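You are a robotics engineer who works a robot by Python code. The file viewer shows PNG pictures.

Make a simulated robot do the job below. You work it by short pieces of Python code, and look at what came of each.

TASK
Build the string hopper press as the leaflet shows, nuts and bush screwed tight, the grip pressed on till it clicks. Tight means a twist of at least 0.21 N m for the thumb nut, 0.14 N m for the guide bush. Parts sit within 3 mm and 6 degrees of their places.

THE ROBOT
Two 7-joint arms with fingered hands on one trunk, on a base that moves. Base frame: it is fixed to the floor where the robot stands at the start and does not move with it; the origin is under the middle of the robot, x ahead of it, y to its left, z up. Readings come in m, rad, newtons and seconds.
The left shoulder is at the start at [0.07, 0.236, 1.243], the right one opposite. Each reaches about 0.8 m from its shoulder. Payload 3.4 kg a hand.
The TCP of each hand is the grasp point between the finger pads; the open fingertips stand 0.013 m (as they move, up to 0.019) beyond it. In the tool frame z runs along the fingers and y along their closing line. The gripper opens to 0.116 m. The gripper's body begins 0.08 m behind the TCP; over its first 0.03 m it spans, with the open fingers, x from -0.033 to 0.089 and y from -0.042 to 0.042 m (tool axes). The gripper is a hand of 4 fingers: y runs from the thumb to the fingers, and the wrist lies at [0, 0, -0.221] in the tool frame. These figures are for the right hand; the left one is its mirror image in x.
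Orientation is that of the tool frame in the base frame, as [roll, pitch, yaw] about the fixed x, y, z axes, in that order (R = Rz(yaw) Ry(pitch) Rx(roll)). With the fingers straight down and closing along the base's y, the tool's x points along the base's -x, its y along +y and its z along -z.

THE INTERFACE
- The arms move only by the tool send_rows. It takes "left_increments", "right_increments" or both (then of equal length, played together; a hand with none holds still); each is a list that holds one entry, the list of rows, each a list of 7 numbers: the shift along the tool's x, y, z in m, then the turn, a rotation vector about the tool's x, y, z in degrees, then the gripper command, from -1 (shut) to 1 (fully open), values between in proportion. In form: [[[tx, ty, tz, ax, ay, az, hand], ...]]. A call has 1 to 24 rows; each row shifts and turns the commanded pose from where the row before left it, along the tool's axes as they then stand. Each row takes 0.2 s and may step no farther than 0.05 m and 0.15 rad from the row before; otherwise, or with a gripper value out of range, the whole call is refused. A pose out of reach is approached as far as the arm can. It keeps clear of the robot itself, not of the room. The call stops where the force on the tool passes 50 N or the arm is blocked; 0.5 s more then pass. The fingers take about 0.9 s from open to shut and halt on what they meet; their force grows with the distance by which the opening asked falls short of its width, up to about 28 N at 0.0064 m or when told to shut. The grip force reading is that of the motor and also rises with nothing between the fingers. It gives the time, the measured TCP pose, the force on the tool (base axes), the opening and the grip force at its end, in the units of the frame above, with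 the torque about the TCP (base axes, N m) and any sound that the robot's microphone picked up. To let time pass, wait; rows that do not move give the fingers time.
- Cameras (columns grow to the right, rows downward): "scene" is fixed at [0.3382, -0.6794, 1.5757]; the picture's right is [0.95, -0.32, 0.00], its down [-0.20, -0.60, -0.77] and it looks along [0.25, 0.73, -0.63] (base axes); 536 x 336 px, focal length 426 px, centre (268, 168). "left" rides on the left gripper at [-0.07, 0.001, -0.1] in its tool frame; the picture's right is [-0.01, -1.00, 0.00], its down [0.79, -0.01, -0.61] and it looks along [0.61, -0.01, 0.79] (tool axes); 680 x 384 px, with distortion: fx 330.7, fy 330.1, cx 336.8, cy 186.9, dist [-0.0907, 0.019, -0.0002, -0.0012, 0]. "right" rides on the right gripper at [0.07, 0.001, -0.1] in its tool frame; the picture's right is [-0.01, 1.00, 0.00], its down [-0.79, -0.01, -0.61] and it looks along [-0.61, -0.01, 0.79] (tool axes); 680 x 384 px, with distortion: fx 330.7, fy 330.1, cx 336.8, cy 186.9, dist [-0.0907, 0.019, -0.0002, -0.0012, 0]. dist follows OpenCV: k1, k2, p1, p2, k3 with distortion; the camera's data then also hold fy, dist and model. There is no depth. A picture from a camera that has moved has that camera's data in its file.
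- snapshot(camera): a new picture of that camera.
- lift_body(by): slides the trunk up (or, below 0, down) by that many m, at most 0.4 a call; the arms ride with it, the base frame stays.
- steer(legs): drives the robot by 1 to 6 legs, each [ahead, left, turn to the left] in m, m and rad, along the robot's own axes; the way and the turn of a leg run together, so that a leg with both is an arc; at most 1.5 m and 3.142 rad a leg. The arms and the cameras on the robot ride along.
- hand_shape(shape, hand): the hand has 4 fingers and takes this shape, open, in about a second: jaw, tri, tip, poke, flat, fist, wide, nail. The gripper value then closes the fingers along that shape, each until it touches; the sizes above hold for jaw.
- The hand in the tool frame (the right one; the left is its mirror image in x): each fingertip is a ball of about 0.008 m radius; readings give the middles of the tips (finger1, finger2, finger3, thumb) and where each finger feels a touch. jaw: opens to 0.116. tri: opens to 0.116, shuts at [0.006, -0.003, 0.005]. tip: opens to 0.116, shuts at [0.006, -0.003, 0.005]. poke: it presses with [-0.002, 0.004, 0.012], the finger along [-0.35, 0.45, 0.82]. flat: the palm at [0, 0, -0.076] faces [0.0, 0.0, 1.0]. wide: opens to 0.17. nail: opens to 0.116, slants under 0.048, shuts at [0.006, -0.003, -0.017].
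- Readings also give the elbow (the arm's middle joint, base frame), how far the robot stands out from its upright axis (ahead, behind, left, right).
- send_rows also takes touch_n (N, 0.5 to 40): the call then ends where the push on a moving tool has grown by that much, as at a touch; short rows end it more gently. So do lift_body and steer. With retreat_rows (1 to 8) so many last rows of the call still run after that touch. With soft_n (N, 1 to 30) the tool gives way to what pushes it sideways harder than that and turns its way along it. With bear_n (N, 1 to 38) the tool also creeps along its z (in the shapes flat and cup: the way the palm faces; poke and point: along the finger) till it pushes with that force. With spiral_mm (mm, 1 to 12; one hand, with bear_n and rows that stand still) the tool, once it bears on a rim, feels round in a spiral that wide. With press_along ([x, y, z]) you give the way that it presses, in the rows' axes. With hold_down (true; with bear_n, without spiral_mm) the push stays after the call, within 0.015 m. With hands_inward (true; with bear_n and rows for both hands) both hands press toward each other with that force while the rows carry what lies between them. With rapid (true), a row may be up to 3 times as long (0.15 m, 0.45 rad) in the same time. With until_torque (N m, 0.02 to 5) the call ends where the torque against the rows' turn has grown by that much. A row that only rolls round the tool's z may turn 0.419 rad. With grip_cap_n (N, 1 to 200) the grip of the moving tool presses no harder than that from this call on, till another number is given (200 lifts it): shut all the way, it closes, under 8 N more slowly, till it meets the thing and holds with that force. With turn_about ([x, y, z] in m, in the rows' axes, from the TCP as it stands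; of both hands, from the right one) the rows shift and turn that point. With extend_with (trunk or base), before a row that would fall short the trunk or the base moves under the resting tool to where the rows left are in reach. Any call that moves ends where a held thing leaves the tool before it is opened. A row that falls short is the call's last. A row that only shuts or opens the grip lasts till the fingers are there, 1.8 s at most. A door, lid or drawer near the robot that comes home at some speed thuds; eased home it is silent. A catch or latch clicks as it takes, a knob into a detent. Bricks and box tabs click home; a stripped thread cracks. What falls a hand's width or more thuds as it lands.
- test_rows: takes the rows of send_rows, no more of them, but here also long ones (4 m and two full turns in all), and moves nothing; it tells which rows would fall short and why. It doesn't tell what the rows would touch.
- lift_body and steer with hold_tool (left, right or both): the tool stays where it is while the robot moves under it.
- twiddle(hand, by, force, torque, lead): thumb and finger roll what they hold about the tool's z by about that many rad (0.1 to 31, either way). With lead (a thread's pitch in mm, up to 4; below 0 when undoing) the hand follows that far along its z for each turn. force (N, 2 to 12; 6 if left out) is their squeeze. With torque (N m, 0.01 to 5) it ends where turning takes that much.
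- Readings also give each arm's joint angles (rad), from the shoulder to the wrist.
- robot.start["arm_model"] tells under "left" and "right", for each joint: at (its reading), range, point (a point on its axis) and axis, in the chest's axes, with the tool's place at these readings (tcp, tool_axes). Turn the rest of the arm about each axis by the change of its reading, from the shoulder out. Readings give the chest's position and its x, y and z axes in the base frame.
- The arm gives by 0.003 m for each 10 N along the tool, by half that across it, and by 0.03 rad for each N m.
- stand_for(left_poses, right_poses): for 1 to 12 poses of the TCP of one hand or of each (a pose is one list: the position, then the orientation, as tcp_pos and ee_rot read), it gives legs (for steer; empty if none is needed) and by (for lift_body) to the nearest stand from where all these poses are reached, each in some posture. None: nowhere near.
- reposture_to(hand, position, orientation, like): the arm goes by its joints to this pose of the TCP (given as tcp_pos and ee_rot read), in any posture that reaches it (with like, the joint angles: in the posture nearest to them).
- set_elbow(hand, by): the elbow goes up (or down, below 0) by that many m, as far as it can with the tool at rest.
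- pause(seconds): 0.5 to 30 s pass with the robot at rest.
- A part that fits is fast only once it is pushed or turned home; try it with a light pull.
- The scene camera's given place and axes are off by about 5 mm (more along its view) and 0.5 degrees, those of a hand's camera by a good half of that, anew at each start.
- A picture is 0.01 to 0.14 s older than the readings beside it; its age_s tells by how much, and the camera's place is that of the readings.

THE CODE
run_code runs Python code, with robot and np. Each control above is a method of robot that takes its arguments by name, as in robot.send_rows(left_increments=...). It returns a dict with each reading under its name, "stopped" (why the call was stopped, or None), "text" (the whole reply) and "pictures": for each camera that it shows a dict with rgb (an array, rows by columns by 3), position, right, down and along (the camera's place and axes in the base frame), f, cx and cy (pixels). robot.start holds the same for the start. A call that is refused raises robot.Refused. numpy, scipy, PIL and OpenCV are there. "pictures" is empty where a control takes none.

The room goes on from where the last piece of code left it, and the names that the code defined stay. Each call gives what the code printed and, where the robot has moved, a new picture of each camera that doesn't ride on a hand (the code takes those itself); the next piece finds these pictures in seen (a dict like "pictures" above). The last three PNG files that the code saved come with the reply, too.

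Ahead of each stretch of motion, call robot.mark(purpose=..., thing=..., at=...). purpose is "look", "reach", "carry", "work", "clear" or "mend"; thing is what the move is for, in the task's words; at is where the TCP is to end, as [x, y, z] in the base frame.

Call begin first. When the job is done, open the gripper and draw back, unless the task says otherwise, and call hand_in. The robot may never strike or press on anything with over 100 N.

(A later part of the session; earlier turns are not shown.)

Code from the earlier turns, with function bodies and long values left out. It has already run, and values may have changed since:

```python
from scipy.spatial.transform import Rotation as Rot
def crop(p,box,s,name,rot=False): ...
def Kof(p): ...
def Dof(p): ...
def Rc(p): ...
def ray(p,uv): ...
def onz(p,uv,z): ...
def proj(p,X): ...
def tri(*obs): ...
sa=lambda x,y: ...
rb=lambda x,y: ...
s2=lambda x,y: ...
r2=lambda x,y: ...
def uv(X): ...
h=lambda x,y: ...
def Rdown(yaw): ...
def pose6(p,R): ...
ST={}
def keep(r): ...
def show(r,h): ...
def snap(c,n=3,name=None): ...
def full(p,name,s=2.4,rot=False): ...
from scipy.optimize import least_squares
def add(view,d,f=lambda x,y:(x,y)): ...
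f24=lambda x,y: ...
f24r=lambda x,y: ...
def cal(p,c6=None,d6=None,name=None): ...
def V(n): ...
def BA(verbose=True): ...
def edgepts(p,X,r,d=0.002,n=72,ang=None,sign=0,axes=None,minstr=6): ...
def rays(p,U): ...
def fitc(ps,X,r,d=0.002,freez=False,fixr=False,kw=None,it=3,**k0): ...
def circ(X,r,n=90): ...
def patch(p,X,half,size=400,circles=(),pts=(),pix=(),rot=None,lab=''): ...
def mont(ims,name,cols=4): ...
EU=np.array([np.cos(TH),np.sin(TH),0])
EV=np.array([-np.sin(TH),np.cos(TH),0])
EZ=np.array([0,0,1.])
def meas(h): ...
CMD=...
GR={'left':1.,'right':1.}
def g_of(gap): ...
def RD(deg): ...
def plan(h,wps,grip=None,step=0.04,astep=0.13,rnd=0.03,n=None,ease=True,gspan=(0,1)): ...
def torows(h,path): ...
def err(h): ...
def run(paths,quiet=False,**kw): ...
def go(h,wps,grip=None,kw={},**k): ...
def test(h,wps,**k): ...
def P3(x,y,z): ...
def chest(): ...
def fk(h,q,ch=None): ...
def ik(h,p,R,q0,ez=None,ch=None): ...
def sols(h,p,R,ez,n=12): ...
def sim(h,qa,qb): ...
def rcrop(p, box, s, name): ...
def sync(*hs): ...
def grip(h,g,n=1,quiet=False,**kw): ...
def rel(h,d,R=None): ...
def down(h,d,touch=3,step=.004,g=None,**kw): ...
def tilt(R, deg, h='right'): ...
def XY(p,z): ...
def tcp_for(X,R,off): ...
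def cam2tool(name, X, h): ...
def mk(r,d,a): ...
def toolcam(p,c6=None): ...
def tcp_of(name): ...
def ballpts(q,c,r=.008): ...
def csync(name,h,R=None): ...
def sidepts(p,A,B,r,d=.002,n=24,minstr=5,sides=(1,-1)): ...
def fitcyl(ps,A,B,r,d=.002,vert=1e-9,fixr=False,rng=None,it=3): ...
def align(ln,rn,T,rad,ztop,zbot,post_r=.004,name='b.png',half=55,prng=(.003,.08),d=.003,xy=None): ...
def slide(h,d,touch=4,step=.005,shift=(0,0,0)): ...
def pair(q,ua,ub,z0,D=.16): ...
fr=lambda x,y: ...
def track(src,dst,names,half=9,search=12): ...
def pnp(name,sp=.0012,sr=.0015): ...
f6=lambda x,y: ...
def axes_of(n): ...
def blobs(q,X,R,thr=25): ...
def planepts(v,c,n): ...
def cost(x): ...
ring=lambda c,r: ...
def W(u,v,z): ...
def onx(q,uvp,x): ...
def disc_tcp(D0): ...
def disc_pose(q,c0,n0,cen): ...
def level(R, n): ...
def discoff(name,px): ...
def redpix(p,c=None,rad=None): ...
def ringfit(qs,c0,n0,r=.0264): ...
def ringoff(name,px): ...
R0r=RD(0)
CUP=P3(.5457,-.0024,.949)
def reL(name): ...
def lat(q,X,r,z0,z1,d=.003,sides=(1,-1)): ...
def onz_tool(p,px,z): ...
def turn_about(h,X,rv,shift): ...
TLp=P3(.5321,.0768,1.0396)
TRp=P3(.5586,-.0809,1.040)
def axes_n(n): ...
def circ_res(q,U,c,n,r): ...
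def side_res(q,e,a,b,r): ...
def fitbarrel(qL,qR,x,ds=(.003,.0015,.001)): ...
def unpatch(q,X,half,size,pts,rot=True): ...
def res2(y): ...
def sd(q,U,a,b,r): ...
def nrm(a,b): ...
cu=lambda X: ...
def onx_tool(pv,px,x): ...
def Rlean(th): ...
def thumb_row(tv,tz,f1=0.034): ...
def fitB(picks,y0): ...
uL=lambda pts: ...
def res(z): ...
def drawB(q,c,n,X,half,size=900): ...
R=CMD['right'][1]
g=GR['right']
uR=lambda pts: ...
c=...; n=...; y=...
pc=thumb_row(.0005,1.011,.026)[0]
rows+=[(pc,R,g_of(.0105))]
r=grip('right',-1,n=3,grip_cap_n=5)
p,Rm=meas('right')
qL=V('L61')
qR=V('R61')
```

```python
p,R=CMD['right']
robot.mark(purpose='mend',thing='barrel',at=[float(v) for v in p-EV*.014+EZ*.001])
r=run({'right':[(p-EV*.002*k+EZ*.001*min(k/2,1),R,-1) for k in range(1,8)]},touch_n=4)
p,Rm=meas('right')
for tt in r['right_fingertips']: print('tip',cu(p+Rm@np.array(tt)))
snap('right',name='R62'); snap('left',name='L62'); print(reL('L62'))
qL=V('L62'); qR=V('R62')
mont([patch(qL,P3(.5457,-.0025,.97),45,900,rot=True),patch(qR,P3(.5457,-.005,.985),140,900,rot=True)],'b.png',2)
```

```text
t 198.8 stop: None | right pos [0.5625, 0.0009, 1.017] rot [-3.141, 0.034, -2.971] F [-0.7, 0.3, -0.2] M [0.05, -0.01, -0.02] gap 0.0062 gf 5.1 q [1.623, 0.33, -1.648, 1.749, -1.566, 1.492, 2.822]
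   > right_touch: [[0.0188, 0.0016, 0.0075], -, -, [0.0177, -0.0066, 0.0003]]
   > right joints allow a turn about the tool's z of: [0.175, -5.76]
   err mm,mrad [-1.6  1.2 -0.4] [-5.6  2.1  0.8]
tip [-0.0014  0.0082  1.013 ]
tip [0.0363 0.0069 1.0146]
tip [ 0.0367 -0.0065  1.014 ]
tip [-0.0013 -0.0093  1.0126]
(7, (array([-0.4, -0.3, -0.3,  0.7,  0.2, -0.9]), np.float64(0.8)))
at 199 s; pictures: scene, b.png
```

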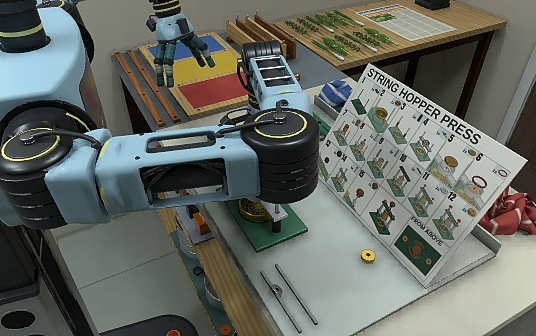

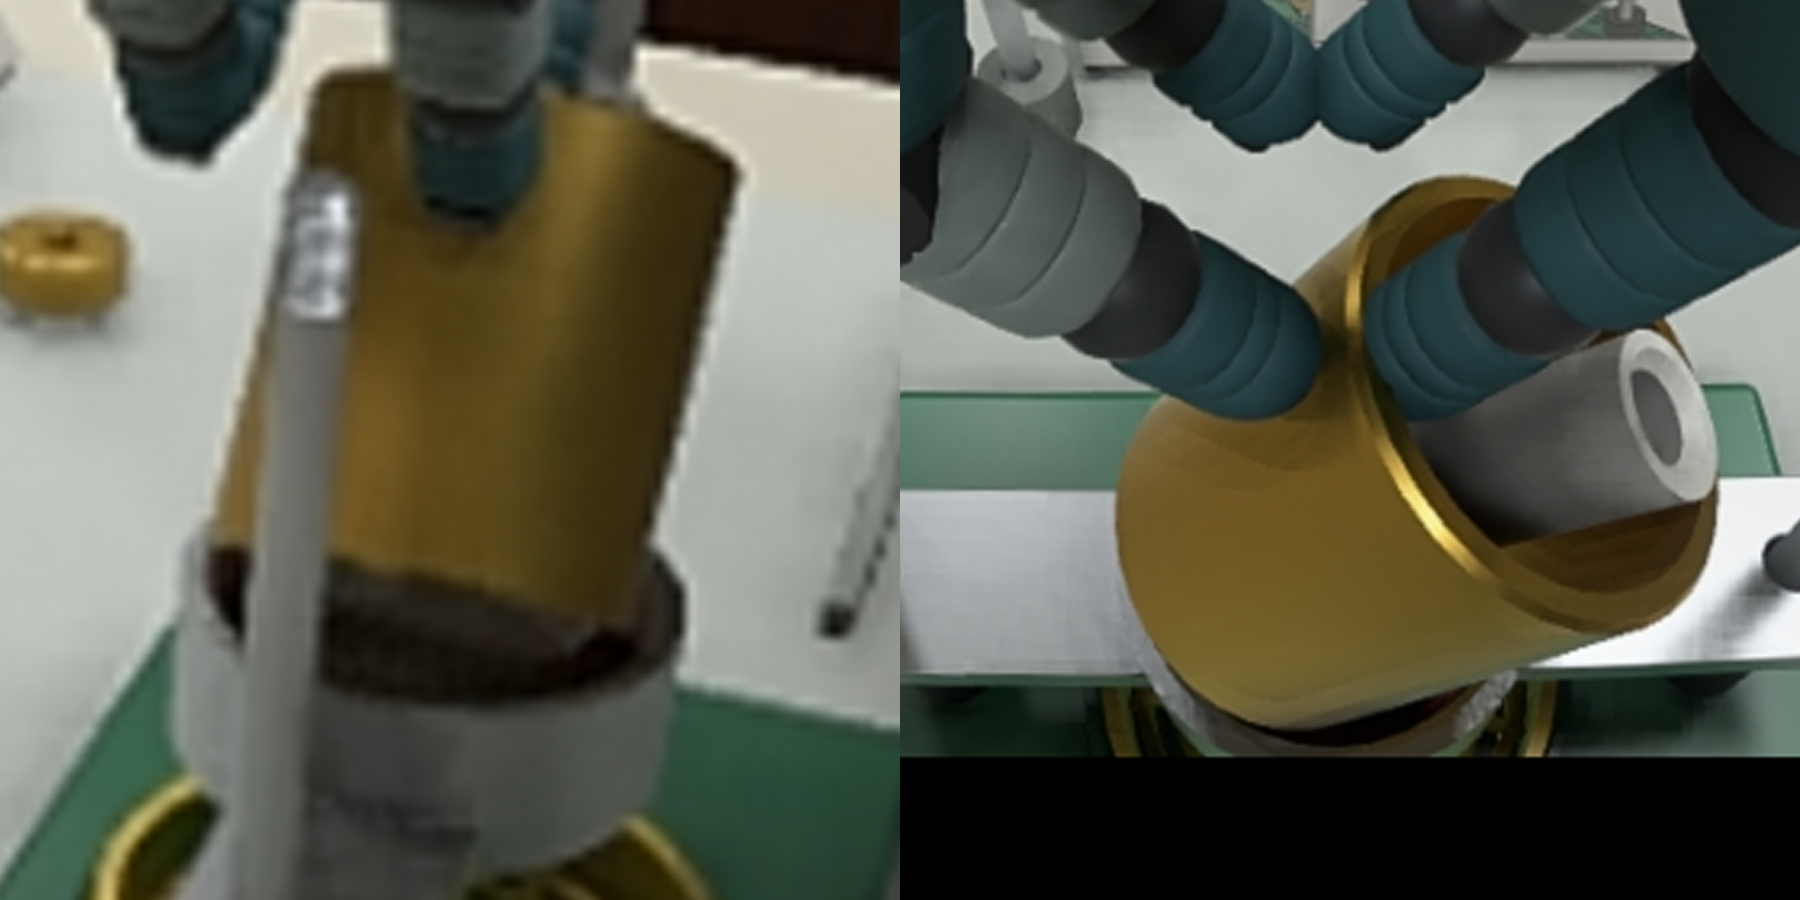

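```python
uR=lambda pts: unpatch(qR,P3(.5457,-.005,.985),140,900,np.array(pts)-[900,0])
y,c,n=fitB([(qR,'b',uR([(1116,510),(1130,590),(1180,680),(1240,722),(1135,435)])),(qR,'t',uR([(1460,175),(1510,186),(1717,510),(1703,565),(1660,616)])),(qR,'s',uR([(1300,282),(1370,218),(1350,718),(1470,680),(1580,645)])),
 (qL,'b',uL([(215,545),(360,555),(470,578),(590,622)])),(qL,'t',uL([(350,70),(600,108),(690,138),(738,170)])),(qL,'s',uL([(720,260),(685,390),(655,520),(278,260),(232,450),(308,130)]))],y[:5])
Us=uR([(1645,332),(1695,375),(1717,450),(1695,502),(1650,470),(1620,385)])
def res(z): return np.r_[circ_res(qR,Us,z[:3],nrm(*z[3:5]),.0096),(z[3:5]-y[3:5])*3,((z[:3]-c)@n-.066)*200]
s=least_squares(res,np.r_[c+n*.066,y[3:5]],x_scale=[.001]*3+[.02,.02]); print('stem top',cu(s.x[:3]),s.fun.round(1),(s.x[:3]-c)@n,np.degrees(np.arccos(nrm(*s.x[3:5])[2])))
```

```text
[ 0.4  0.9 -0.8 -1.2  0.3 -0.3  0.2  0.2  0.6 -0.8 -0.7  0.1 -0.8 -0.5 -0.1  0.3  0.4  0.4 -0.7  0.5 -0.4 -0.5 -0.3 -0.4 -0.9 -1.  -0.   0.4 -0.2]
tilt 33.8 n uv 0.01 -0.557
bottom c [-0.0006  0.0075  0.9537]
top c [-0.0001 -0.0262  1.004 ]
bottom low [-0.0002 -0.016   0.938 ]
bottom high [-0.001   0.031   0.9695]
top low [ 0.0004 -0.0497  0.9882]
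top high inner [-0.0004 -0.0061  1.0175]
stem top [-0.0066 -0.0379  1.0071] [-0.2 -0.1  0.2 -0.3  0.1 -0.  -0.3 -0.7  0.7] 0.06953646323856479 42.02738976613821
at 199 s; pictures: none, as the robot has not moved
```

```python
p,R=CMD['right']
robot.mark(purpose='mend',thing='barrel',at=[float(v) for v in p+EV*.008+EZ*.003])
r=run({'right':[(p+EV*a+EZ*b,R,-1) for a,b in ((0,.0015),(.001,.003),(.003,.0035),(.005,.0035),(.007,.003),(.008,.003))]},touch_n=5,grip_cap_n=7)
p,Rm=meas('right')
for tt in r['right_fingertips']: print('tip',cu(p+Rm@np.array(tt)))
snap('right',name='R63'); snap('left',name='L63'); print(reL('L63'))
qL=V('L63'); qR=V('R63')
mont([patch(qL,P3(.5457,-.0025,.97),45,900,rot=True),patch(qR,P3(.5457,-.005,.985),140,900,rot=True)],'b.png',2)
```

```text
t 200.3 stop: None | right pos [0.5629, 0.0072, 1.0203] rot [-3.141, 0.034, -2.972] F [-0.2, -0.1, -3.7] M [0.03, -0.04, 0.02] gap 0.0061 gf 7.3 q [1.627, 0.304, -1.641, 1.731, -1.56, 1.497, 2.831]
   > right_touch: [[0.0193, 0.0012, 0.0059], -, -, [0.0174, -0.0053, 0.001]]
   > right joints allow a turn about the tool's z of: [0.175, -5.76]
   err mm,mrad [ 0.2 -0.4 -0.1] [-5.6  2.1 -0.2]
tip [-0.0011  0.0129  1.0161]
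tip [0.0369 0.0127 1.0187]
tip [0.0382 0.0012 1.0179]
tip [ 0.0001 -0.0031  1.0159]
(7, (array([-0.3, -0.3, -0.3,  1. ,  0. , -1.1]), np.float64(0.8)))
at 200 s; pictures: scene, b.png
```

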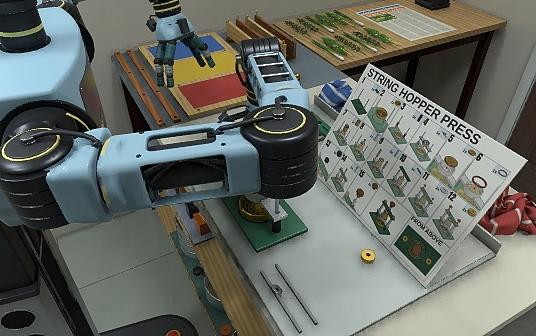

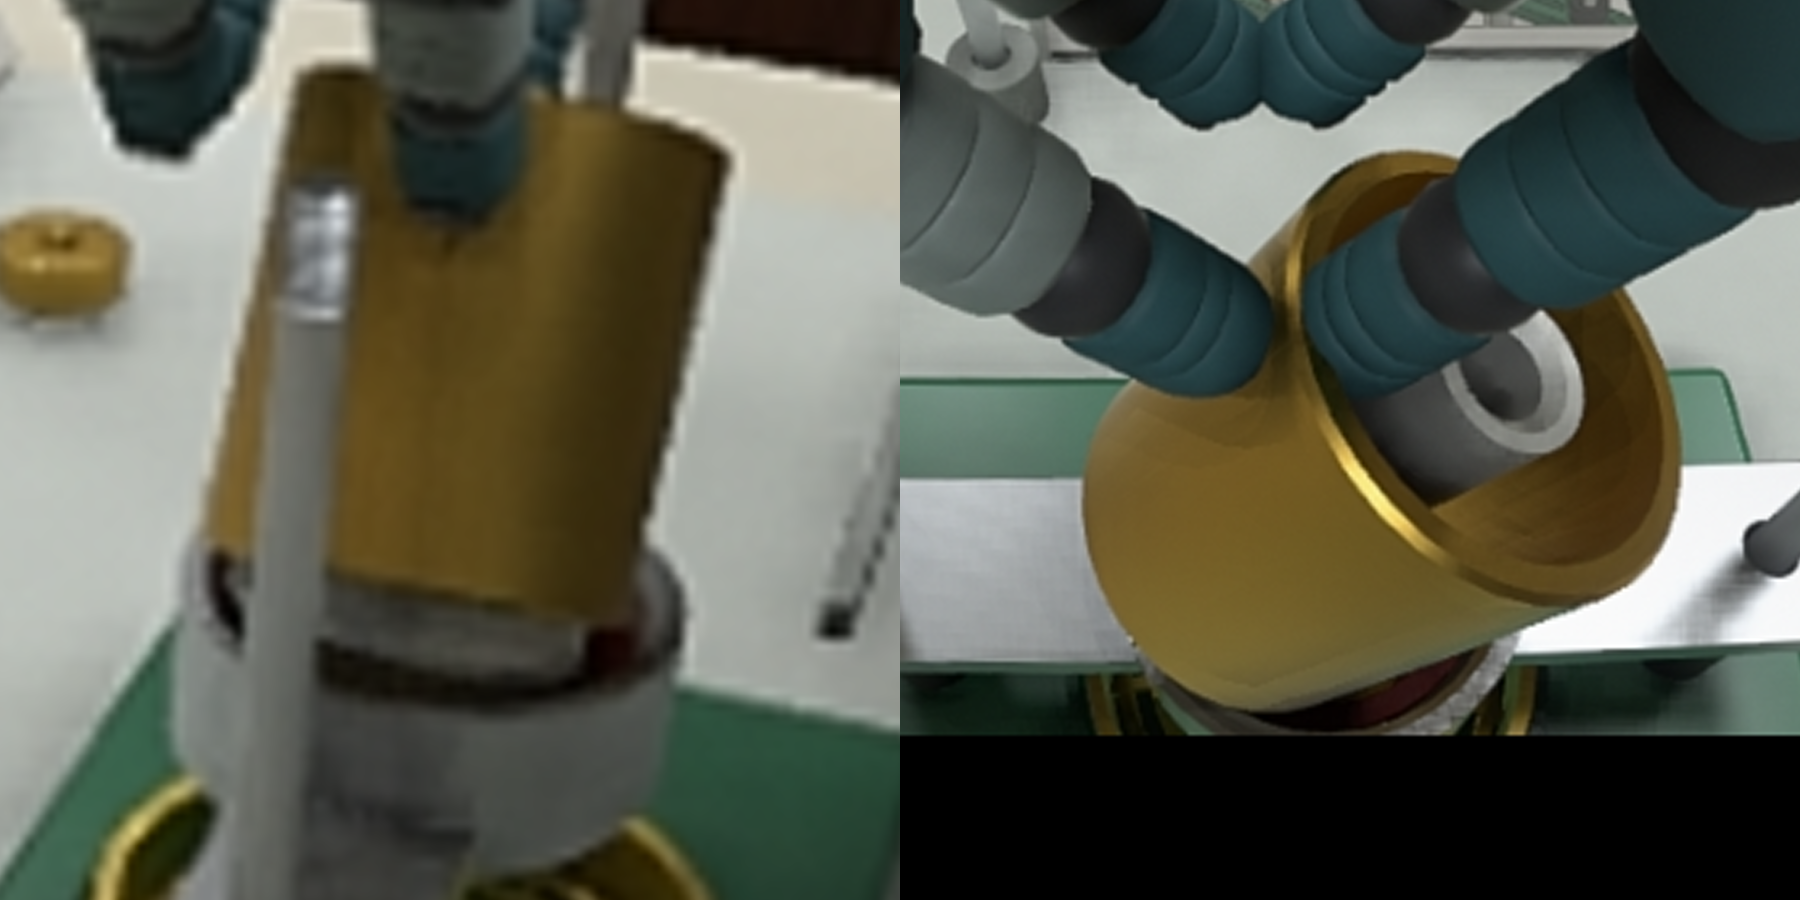

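```python
y,c,n=fitB([(qR,'b',uR([(1083,490),(1097,570),(1145,660),(1210,702),(1105,415)])),(qR,'t',uR([(1400,151),(1450,157),(1650,335),(1681,450),(1665,535),(1620,587)])),(qR,'s',uR([(1260,252),(1310,195),(1330,693),(1430,655),(1530,620)])),
 (qL,'b',uL([(210,545),(360,578),(470,600),(590,620)])),(qL,'t',uL([(330,66),(600,108),(690,130),(728,155)])),(qL,'s',uL([(710,260),(676,390),(645,520),(258,260),(218,470),(288,130)]))],y[:5])
Us=uR([(1545,315),(1578,355),(1583,410),(1545,453),(1490,438),(1447,380)])
def res(z): return np.r_[circ_res(qR,Us,z[:3],nrm(*z[3:5]),.0096),(z[3:5]-y[3:5])*1,(z[2]-1.011)*300]
s=least_squares(res,np.r_[c+n*.066,y[3:5]],x_scale=[.001]*3+[.02,.02]); print('stem top',cu(s.x[:3]),s.fun.round(1),(s.x[:3]-c)@n,np.degrees(np.arccos(nrm(*s.x[3:5])[2])))
mont([patch(V('R40'),CUP,70,600,rot=True),patch(V('R41'),CUP,70,600,rot=True),patch(V('L41'),CUP,35,600,rot=True)],'a.png',3)
```

```text
[-0.   0.8 -1.5 -1.2 -0.  -0.4 -0.1 -0.9 -0.7 -0.1 -0.6 -0.6  0.4 -1.3 -1.5 -0.9 -0.6 -0.6 -0.6 -0.4 -0.2 -0.4 -0.1  0.2  0.1 -0.3 -0.5 -0.3 -0.6 -0.6]
tilt 29.0 n uv 0.002 -0.485
bottom c [0.0008 0.0108 0.9567]
top c [ 0.0009 -0.0186  1.0096]
bottom low [ 0.0009 -0.014   0.943 ]
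bottom high [0.0007 0.0355 0.9704]
top low [ 0.0011 -0.0433  0.9959]
top high inner [0.0008 0.0027 1.0214]
stem top [-0.002  -0.0198  1.0107] [ 0.3 -0.5  0.4 -0.1  0.1 -0.  -0.1  0.1 -0.1] 0.062044030044099974 23.165422678267824
at 200 s; pictures: a.png
```

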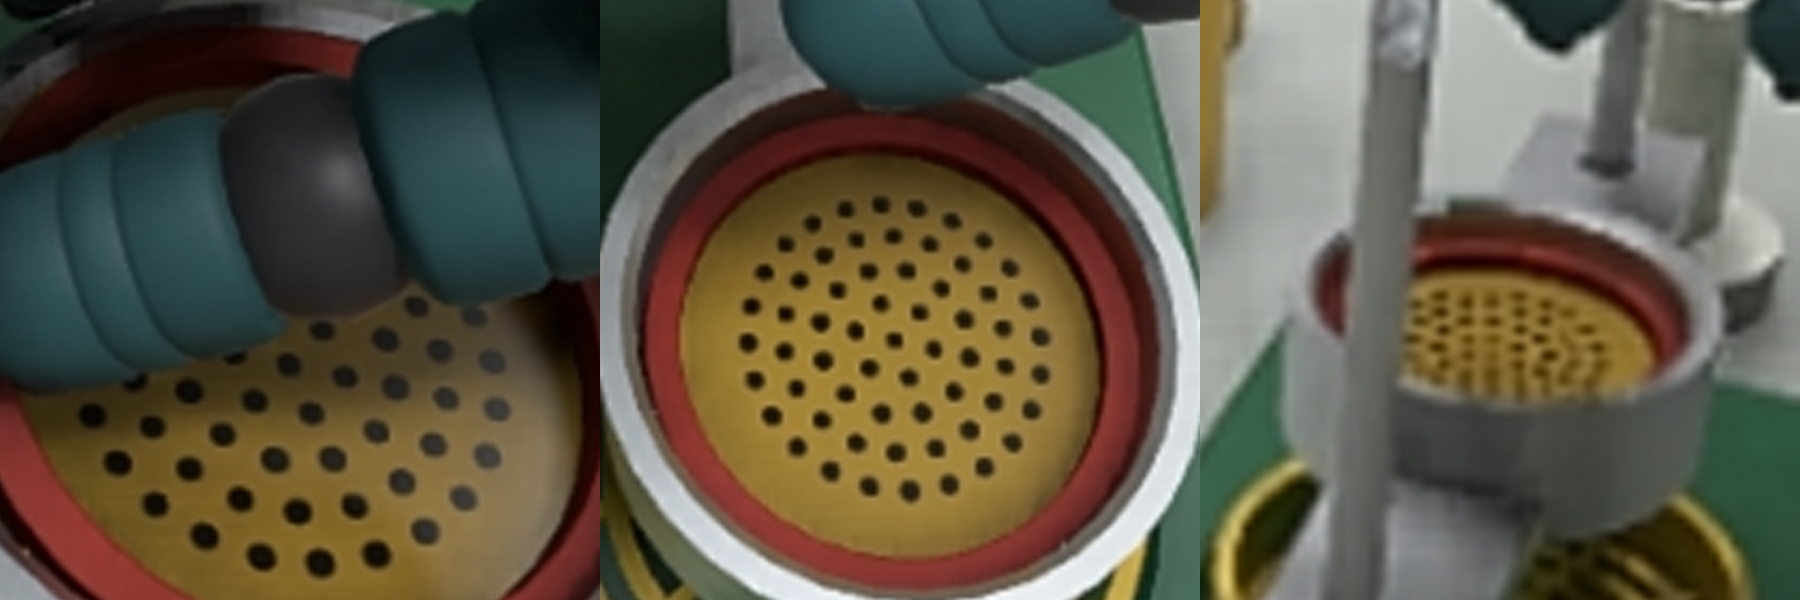

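```python
p,R=CMD['right']
robot.mark(purpose='mend',thing='barrel',at=[float(v) for v in p-EV*.013-EZ*.002-EU*.0007])
r=run({'right':[(p-EV*a-EZ*b-EU*.0007,R,-1) for a,b in ((.002,0),(.005,0),(.008,0),(.011,0),(.0125,0),(.013,.001),(.013,.002))]},touch_n=6)
p,Rm=meas('right')
for tt in r['right_fingertips']: print('tip',cu(p+Rm@np.array(tt)))
snap('right',name='R64'); snap('left',name='L64'); print(reL('L64'))
qL=V('L64'); qR=V('R64')
mont([patch(qL,P3(.5457,-.0025,.97),45,900,rot=True),patch(qR,P3(.5457,-.015,.985),140,900,rot=True)],'b.png',2)
```

```text
t 202.1 stop: None | right pos [0.5637, -0.0049, 1.021] rot [-3.141, 0.034, -2.972] F [0.8, 0.4, -0.1] M [0.05, -0.02, -0.02] gap 0.006 gf 7.2 q [1.627, 0.351, -1.642, 1.765, -1.562, 1.497, 2.817]
   > right_touch: [[0.0197, 0.0015, 0.0061], -, -, [0.0185, -0.0048, 0.0017]]
   > right joints allow a turn about the tool's z of: [0.175, -5.76]
   err mm,mrad [-0.5  0.4  2.6] [-5.6  2.1 -0.2]
tip [-0.0023  0.0008  1.0168]
tip [0.0357 0.0006 1.0194]
tip [ 0.0369 -0.0109  1.0186]
tip [-0.0011 -0.0152  1.0166]
(7, (array([-0.4, -0.3, -0.2,  0.8,  0.1, -0.9]), np.float64(0.8)))
at 202 s; pictures: scene, b.png
```

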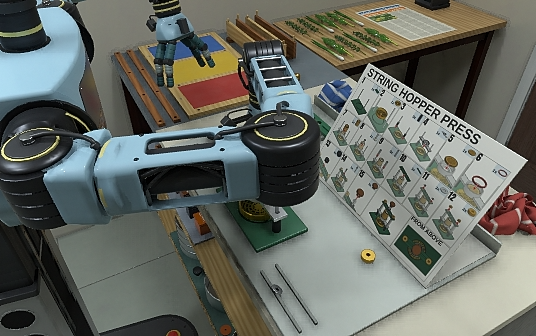

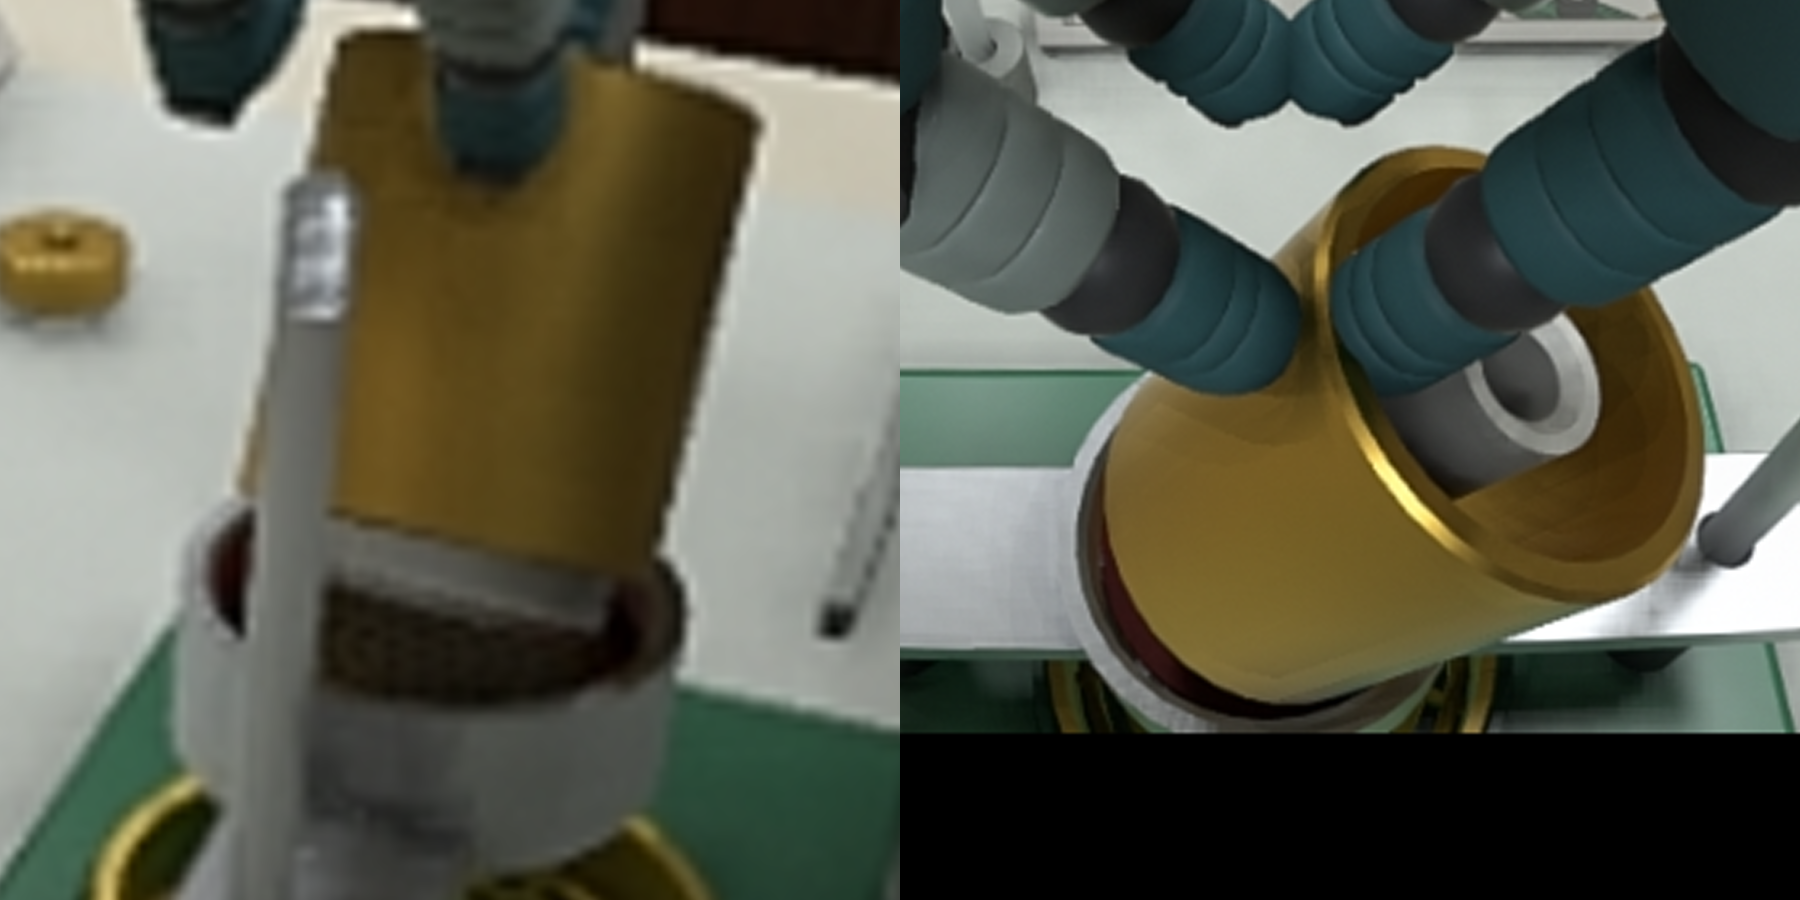

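```python
uR=lambda pts: unpatch(qR,P3(.5457,-.015,.985),140,900,np.array(pts)-[900,0])
y,c,n=fitB([(qR,'b',uR([(1105,490),(1120,570),(1170,657),(1235,696),(1127,410)])),(qR,'t',uR([(1430,146),(1480,153),(1675,330),(1704,450),(1688,530),(1645,583)])),(qR,'s',uR([(1288,246),(1340,188),(1350,688),(1450,653),(1550,617)])),
 (qL,'b',uL([(245,490),(360,519),(500,547),(640,566)])),(qL,'t',uL([(370,32),(630,70),(720,96),(758,122)])),(qL,'s',uL([(745,220),(707,350),(672,490),(318,130),(255,420)]))],y[:5])
print(ST['right_fingertips'])
```

```text
[-0.1  0.3 -1.6 -0.9  0.2 -0.7 -0.5 -1.6 -0.6  0.3 -0.8 -0.6  0.7 -1.1 -0.9 -0.8  0.1  0.5  0.5  0.1 -0.9 -1.  -0.9  0.5  0.8 -0.  -0.3 -0.6 -0.4]
tilt 30.3 n uv 0.003 -0.505
bottom c [-0.0004 -0.0017  0.9574]
top c [-0.0002 -0.0323  1.0096]
bottom low [-0.0002 -0.0261  0.9431]
bottom high [-0.0005  0.0227  0.9717]
top low [-0.0001 -0.0567  0.9953]
top high inner [-0.0003 -0.0113  1.0219]
[[0.0198, 0.0063, 0.0035], [-0.0183, 0.0061, 0.0022], [-0.0195, -0.0054, 0.0031], [0.0186, -0.0097, 0.0038]]
at 202 s; pictures: none, as the robot has not moved
```

```python
p,Rm=meas('right'); R=CMD['right'][1]; p=p-EZ*.001; CMD['right']=(CMD['right'][0],R)
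th_=lambda t:np.array([-.0565*np.sin(np.radians(t))+.0546*np.cos(np.radians(t)),.0565*np.cos(np.radians(t))+.0546*np.sin(np.radians(t))])
rows=[(p+EV*(th_(t)-th_(30.3))[0]+EZ*(th_(t)-th_(30.3))[1]+EU*.0005,R,-1) for t in (29,27,25,23,21,19,17.5,17)]
robot.mark(purpose='mend',thing='barrel',at=[float(v) for v in rows[-1][0]])
r=run({'right':rows},touch_n=5,grip_cap_n=5)
p,Rm=meas('right')
for tt in r['right_fingertips']: print('tip',cu(p+Rm@np.array(tt)))
snap('right',name='R65'); snap('left',name='L65'); print(reL('L65'))
qL=V('L65'); qR=V('R65')
mont([patch(qL,P3(.5457,-.0025,.97),45,900,rot=True),patch(qR,P3(.5457,-.005,.985),140,900,rot=True)],'b.png',2)
```

```text
t 204.2 stop: None | right pos [0.562, 0.0123, 1.0138] rot [-3.14, 0.034, -2.972] F [0.4, 1.4, -1.4] M [0.03, -0.02, 0.0] gap 0.0038 gf 4.5 q [1.614, 0.29, -1.649, 1.723, -1.573, 1.491, 2.836]
   > right_touch: [[0.0187, 0.0016, 0.0048], -, -, [0.0179, -0.0027, 0.0026]]
   > right joints allow a turn about the tool's z of: [0.175, -5.76]
   err mm,mrad [0.7 0.3 0.1] [-6.6  1.9 -0.2]
tip [-0.0001  0.0191  1.0089]
tip [0.0377 0.0174 1.0112]
tip [0.0379 0.0048 1.0122]
tip [-0.      0.0027  1.0095]
(7, (array([-0.3, -0.4, -0.4,  0.8,  0.1, -0.8]), np.float64(0.76)))
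at 204 s; pictures: scene, b.png
```

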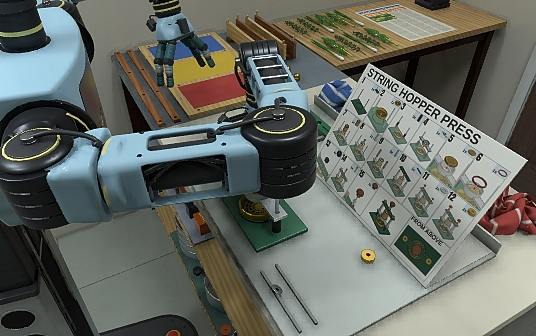

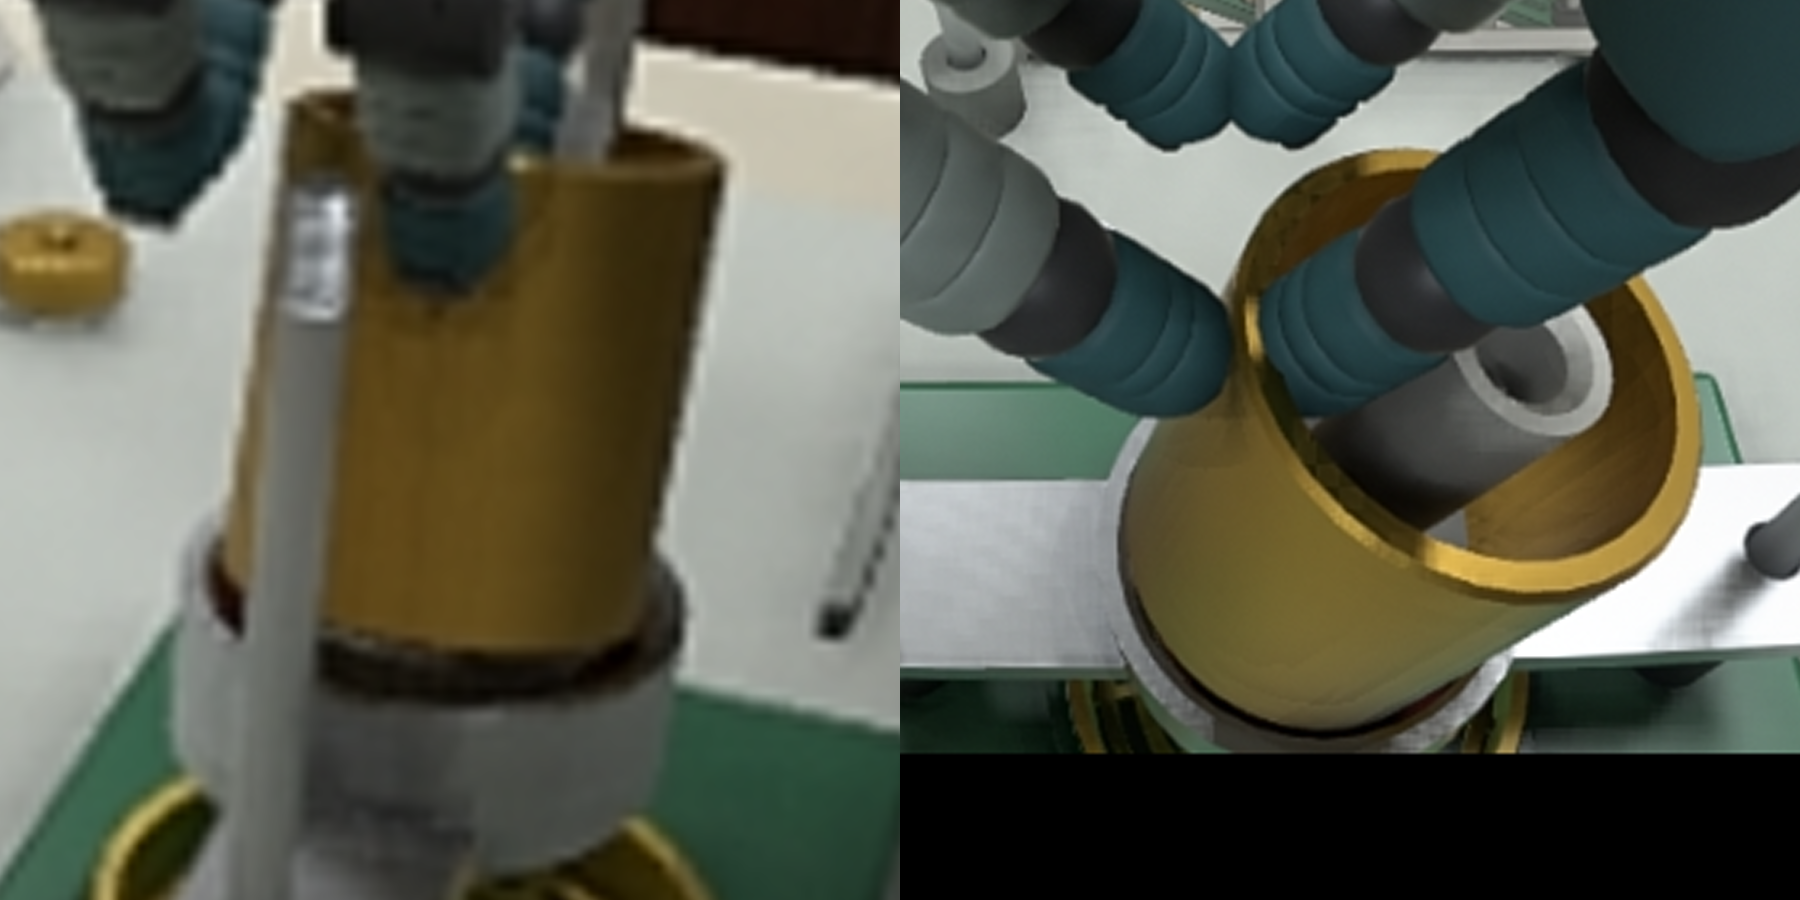

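```python
p,R=CMD['right']
rows=[(p+EV*a+EZ*b,R,g_of(gp)) for a,b,gp in ((.001,0,.004),(.004,0,.008),(.007,0,.012),(.010,.001,.016),(.012,.003,.02),(.013,.006,.02),(.013,.009,.02),(.013,.013,.02),(.012,.02,.02),(.008,.035,.02),(.002,.05,.02))]
robot.mark(purpose='mend',thing='barrel',at=[float(v) for v in rows[-1][0]])
r=run({'right':rows})
snap('right',name='R66'); snap('left',name='L66'); print(reL('L66'))
qL=V('L66'); qR=V('R66')
mont([patch(qL,P3(.5457,-.0025,.97),45,900,rot=True),patch(qR,P3(.5457,-.0025,.985),100,900,rot=True)],'b.png',2)
```

```text
t 207.0 stop: None | right pos [0.5594, 0.0149, 1.0637] rot [-3.141, 0.032, -2.972] F [-0.3, 0.0, -0.3] M [0.02, 0.0, -0.05] gap 0.0185 gf 0.0 q [1.686, 0.279, -1.573, 1.71, -1.489, 1.574, 2.834]
   > right joints allow a turn about the tool's z of: [0.175, -5.76]
   err mm,mrad [-1.6  0.9  0. ] [-6.   4.1 -0.2]
(7, (array([-0.3, -0.5, -0.3,  0.9,  0. , -0.7]), np.float64(1.16)))
at 207 s; pictures: scene, b.png
```

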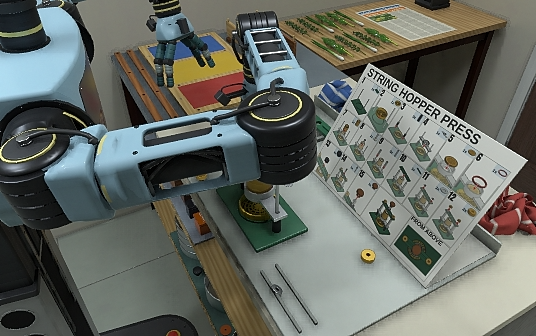

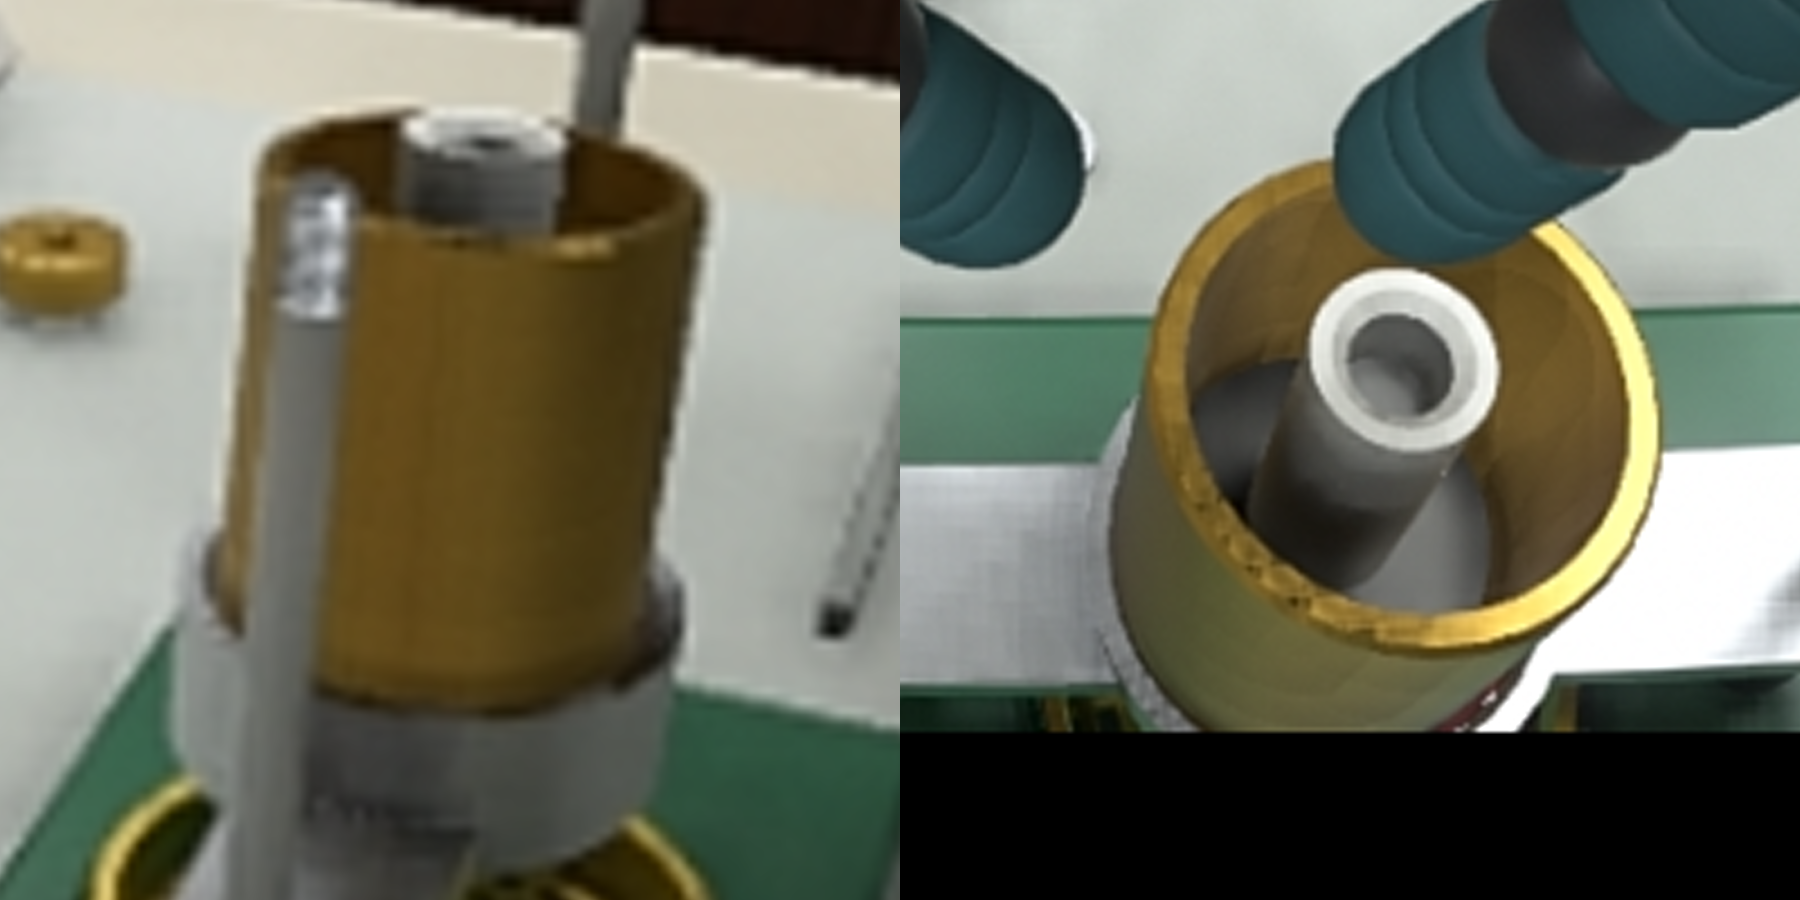

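```python
print('R posts',lat(qR,TLp,.004,.95,1.02),lat(qR,TRp,.004,.95,1.02))
uR=lambda pts: unpatch(qR,P3(.5457,-.0025,.985),100,900,np.array(pts)-[900,0])
y,c,n=fitB([(qR,'b',uR([(1109,540),(1122,620),(1160,690)])),(qR,'t',uR([(1320,160),(1230,200),(1165,290),(1600,270),(1648,350),(1664,440),(1640,540),(1560,620),(1440,654)])),(qR,'s',uR([(1135,405),(1120,470),(1510,675),(1470,710)])),
 (qL,'b',uL([(360,702),(470,716),(560,700),(630,660)])),(qL,'t',uL([(400,108),(300,125),(620,135),(690,170),(708,205)])),(qL,'s',uL([(695,290),(672,420),(650,560),(250,240),(228,480)]))],np.array([.5457,0,.948,0,-.1]))
xs,Es,e=fitc(qR,P3(.5457,-.007,1.013),.0098,d=.003,ang=(-110,110),fixr=True); print('stem R',cu(xs[:3]),e)
Us=uR([(1400,268),(1470,295),(1499,370),(1470,435),(1410,452),(1335,415),(1308,340),(1335,285)]); Ul=uL([(400,122),(480,108),(568,140),(490,160)])
def res(z): return np.r_[circ_res(qR,Us,z[:3],nrm(*z[3:5]),.0097),circ_res(qL,Ul,z[:3],nrm(*z[3:5]),.0097),(z[3:5]-y[3:5])*5]
s=least_squares(res,np.r_[c+n*.066,y[3:5]],x_scale=[.001]*3+[.02,.02]); print('stem top',cu(s.x[:3]),s.fun.round(1),s.x[3:5])
```

```text
R posts (np.float64(0.76), np.float64(3.95), array([-0.84,  0.55,  0.  ])) (np.float64(-0.26), np.float64(3.92), array([ 0.76,  0.65, -0.  ]))
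[-0.2 -0.1 -0.6 -0.5 -1.1 -1.   0.1 -0.6 -0.9 -1.1 -0.2 -0.4  0.1 -0.1  0.8  1.2 -1.4 -1.4 -0.4  0.5 -0.3 -0.1 -0.1  0.5  0.3 -0.8 -1.  -1.1  0.5  0.6]
tilt 7.8 n uv 0.025 -0.133
bottom c [-0.0013  0.0029  0.9471]
top c [ 0.0003 -0.0051  1.0071]
bottom low [ 0.004  -0.0246  0.9433]
bottom high [-0.0065  0.0305  0.9509]
top low [ 0.0055 -0.0326  1.0032]
top high inner [-0.0043  0.0186  1.0103]
stem R [ 0.0008 -0.0035  1.013 ] 0.18252350797503294
stem top [ 0.0006 -0.0038  1.0129] [ 0.1 -0.9 -0.9 -1.4 -0.4 -0.2 -1.1 -1.4 -1.2  0.8 -0.3 -0.  -0.7  0.3] [-0.0991 -0.0702]
at 207 s; pictures: none, as the robot has not moved
```

```python
for nme in ['R42','R43','R44','R45']: 
    a,b=tcp_of(nme); print(nme,a,Rot.from_matrix(b).as_euler('xyz').round(3))
ax=np.cross(EZ,n); ang=np.arcsin(np.linalg.norm(ax)); Qb=Rot.from_rotvec(ax/np.linalg.norm(ax)*ang).as_matrix()
Rb_=Qb@R0r; Xg=c+n*(.0605-.012); pg=Xg-Rb_@P3(0,0,.005)
print(cu(pg))
robot.mark(purpose='mend',thing='barrel',at=[float(v) for v in pg])
path=plan('right',[(pg+n*.04,Rb_),(pg,Rb_)],grip=g_of(.06),step=.012,rnd=.01,gspan=(0,.4))
r=run({'right':path},touch_n=5)
snap('right',name='R67'); snap('left',name='L67'); print(reL('L67'))
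qL=V('L67'); qR=V('R67')
p,Rm=meas('right')
for tt in r['right_fingertips']: X=p+Rm@np.array(tt); print('tip',cu(X),'radial',np.linalg.norm(np.cross(X-c,n)).round(4))
mont([patch(qL,P3(.5457,-.0025,.98),55,900,rot=True),patch(qR,P3(.5457,-.0025,.99),170,900,rot=True)],'b.png',2)
```

```text
R42 [ 0.6974 -0.1349  0.9999] [-3.141 -0.002 -2.971]
R43 [ 0.6965 -0.1337  0.9196] [-3.142 -0.002 -2.973]
R44 [ 0.5449 -0.0039  1.0279] [-3.141 -0.003 -2.971]
R45 [ 0.5467 -0.0029  0.9985] [-3.14  -0.002 -2.973]
[ 0.0001 -0.0042  1.0001]
t 210.7 stop: None | right pos [0.5475, -0.0047, 0.9998] rot [3.015, -0.029, -2.971] F [0.4, 0.3, -0.2] M [0.01, -0.01, 0.01] gap 0.0592 gf 0.1 q [1.534, 0.438, -1.613, 1.819, -1.548, 1.414, 2.78]
   > right joints allow a turn about the tool's z of: [0.175, -5.76]
   err mm,mrad [ 1.   1.8 -0.3] [-7.1  2.4 -0.2]
(7, (array([-0.3, -0.4, -0.3,  0.8,  0.1, -0.9]), np.float64(0.8400000000000001)))
tip [-0.0174  0.0355  1.0003] radial 0.043
tip [0.0202 0.0362 0.9989] radial 0.0447
tip [ 0.0198 -0.0395  0.9892] radial 0.0415
tip [-0.0185 -0.0401  0.9913] radial 0.0412
at 211 s; pictures: scene, b.png
```

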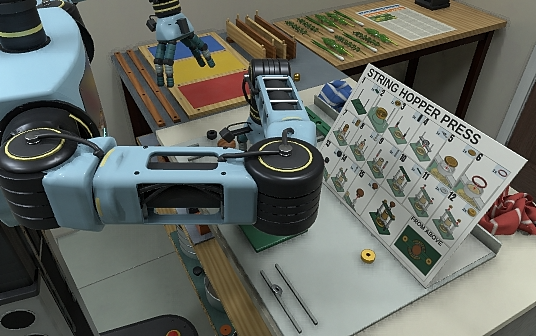

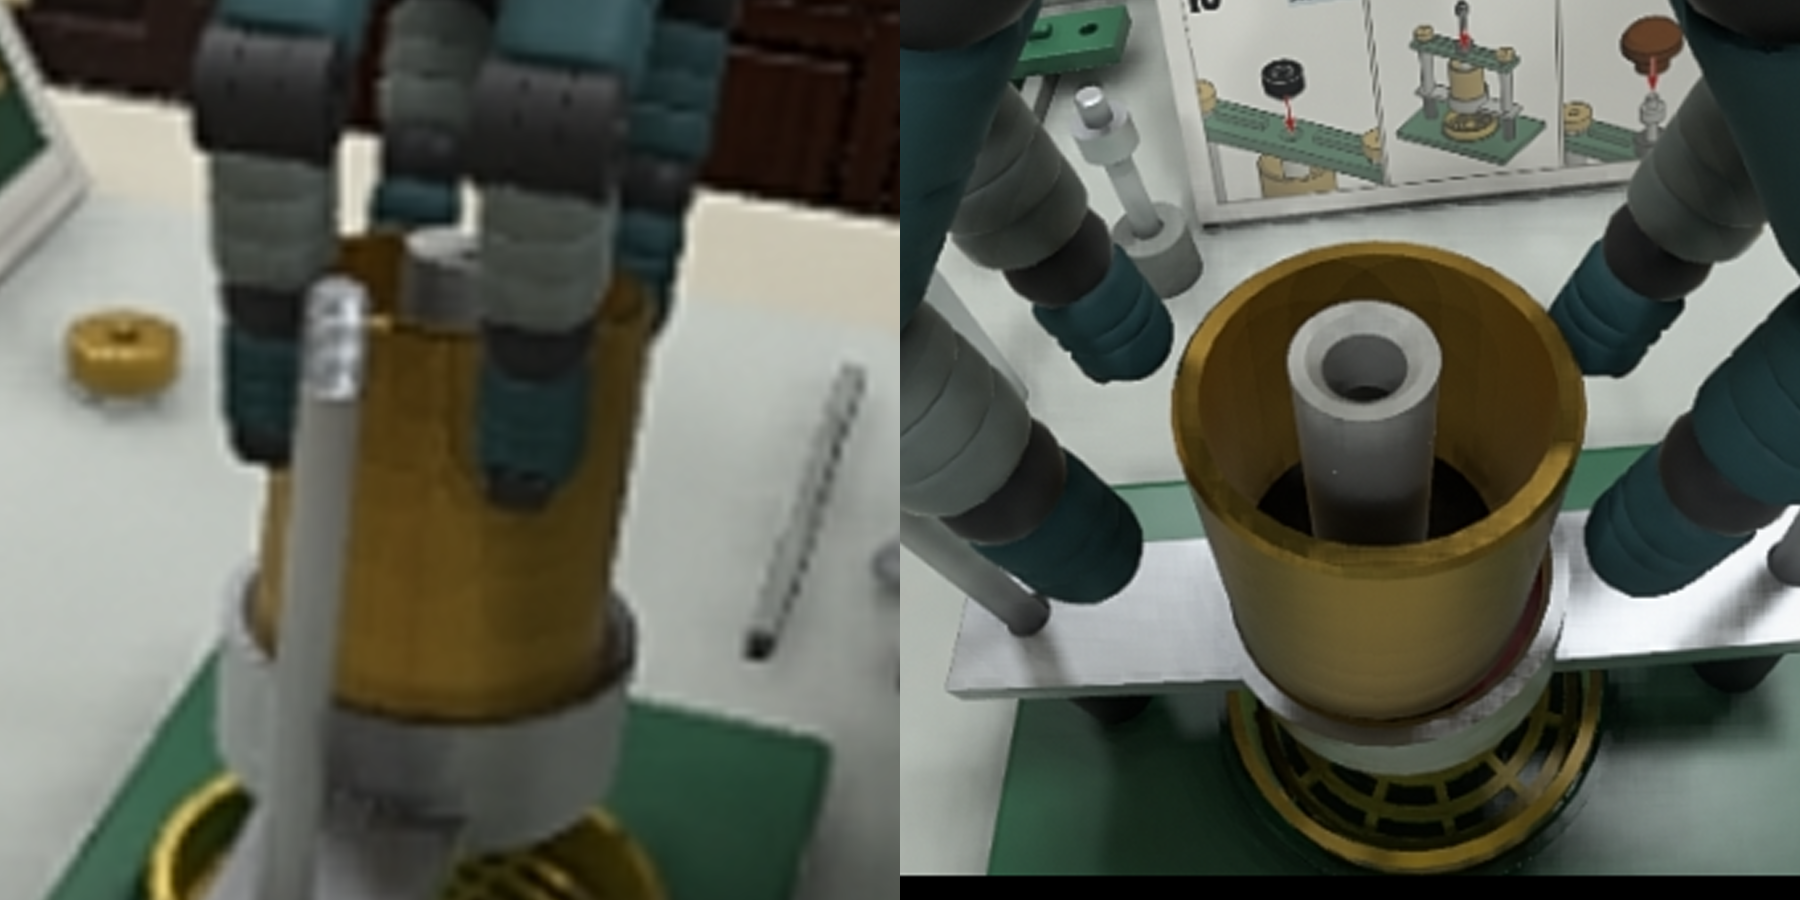

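```python
r=grip('right',-1,n=2,grip_cap_n=15)
p,Rm=meas('right'); CMD['right']=(CMD['right'][0],CMD['right'][1])
rv=-ax/np.linalg.norm(ax)*ang; sh=XY(CUP,.9485)-c
p0,R0_=CMD['right']
rows=[]
for f,fz,fa in ((.2,.8,0),(.6,1.3,.1),(1,1.3,.3),(1,1.2,.6),(1,1,.85),(1,1,1)):
    pp,RR=turn_about('right',c,rv*fa,P3(sh[0]*f,sh[1]*f,sh[2]*fz+.0005)); rows.append((pp,RR,-1))
robot.mark(purpose='mend',thing='barrel',at=[float(v) for v in rows[-1][0]])
r=run({'right':rows},touch_n=10)
snap('right',name='R68'); snap('left',name='L68'); print(reL('L68'))
qL=V('L68'); qR=V('R68')
mont([patch(qL,P3(.5457,-.0025,.98),55,900,rot=True),patch(qR,P3(.5457,-.0025,.98),130,900,rot=True)],'b.png',2)
```

```text
t 212.1 stop: None | right pos [0.5465, -0.0051, 0.9987] rot [3.015, -0.029, -2.971] F [-0.4, -1.3, -0.7] M [0.02, 0.0, -0.02] gap 0.0412 gf 15.2 q [1.532, 0.438, -1.614, 1.819, -1.548, 1.414, 2.78]
   > right_touch: [[0.0145, 0.0234, 0.0043], [-0.0163, 0.0226, 0.0042], [-0.0156, -0.0244, 0.004], [0.0159, -0.0239, 0.0042]]
   > right joints allow a turn about the tool's z of: [0.175, -5.76]
   err mm,mrad [ 0.   1.4 -1.4] [-7.1  2.4 -0.2]
   tips [[0.0189, 0.0265, 0.0053], [-0.0192, 0.0276, 0.004], [-0.0188, -0.0291, 0.0041], [0.0193, -0.0287, 0.0033]]
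t 213.8 stop: None | right pos [0.5449, -0.0014, 1.0015] rot [-3.139, -0.005, -2.972] F [-0.6, -0.1, -3.3] M [-0.02, -0.01, 0.0] gap 0.0412 gf 15.8 q [1.58, 0.337, -1.651, 1.787, -1.578, 1.497, 2.854]
   > right_touch: [[0.015, 0.0232, 0.004], [-0.0162, 0.0226, 0.004], [-0.0157, -0.0248, 0.0041], [0.0161, -0.0242, 0.0034]]
   > right joints allow a turn about the tool's z of: [0.175, -5.76]
   err mm,mrad [-0.8  1.  -1. ] [-3.4  4.5  0.3]
(7, (array([-0.2, -0.4, -0.5,  0.9, -0. , -0.9]), np.float64(1.2400000000000002)))
at 214 s; pictures: scene, b.png
```

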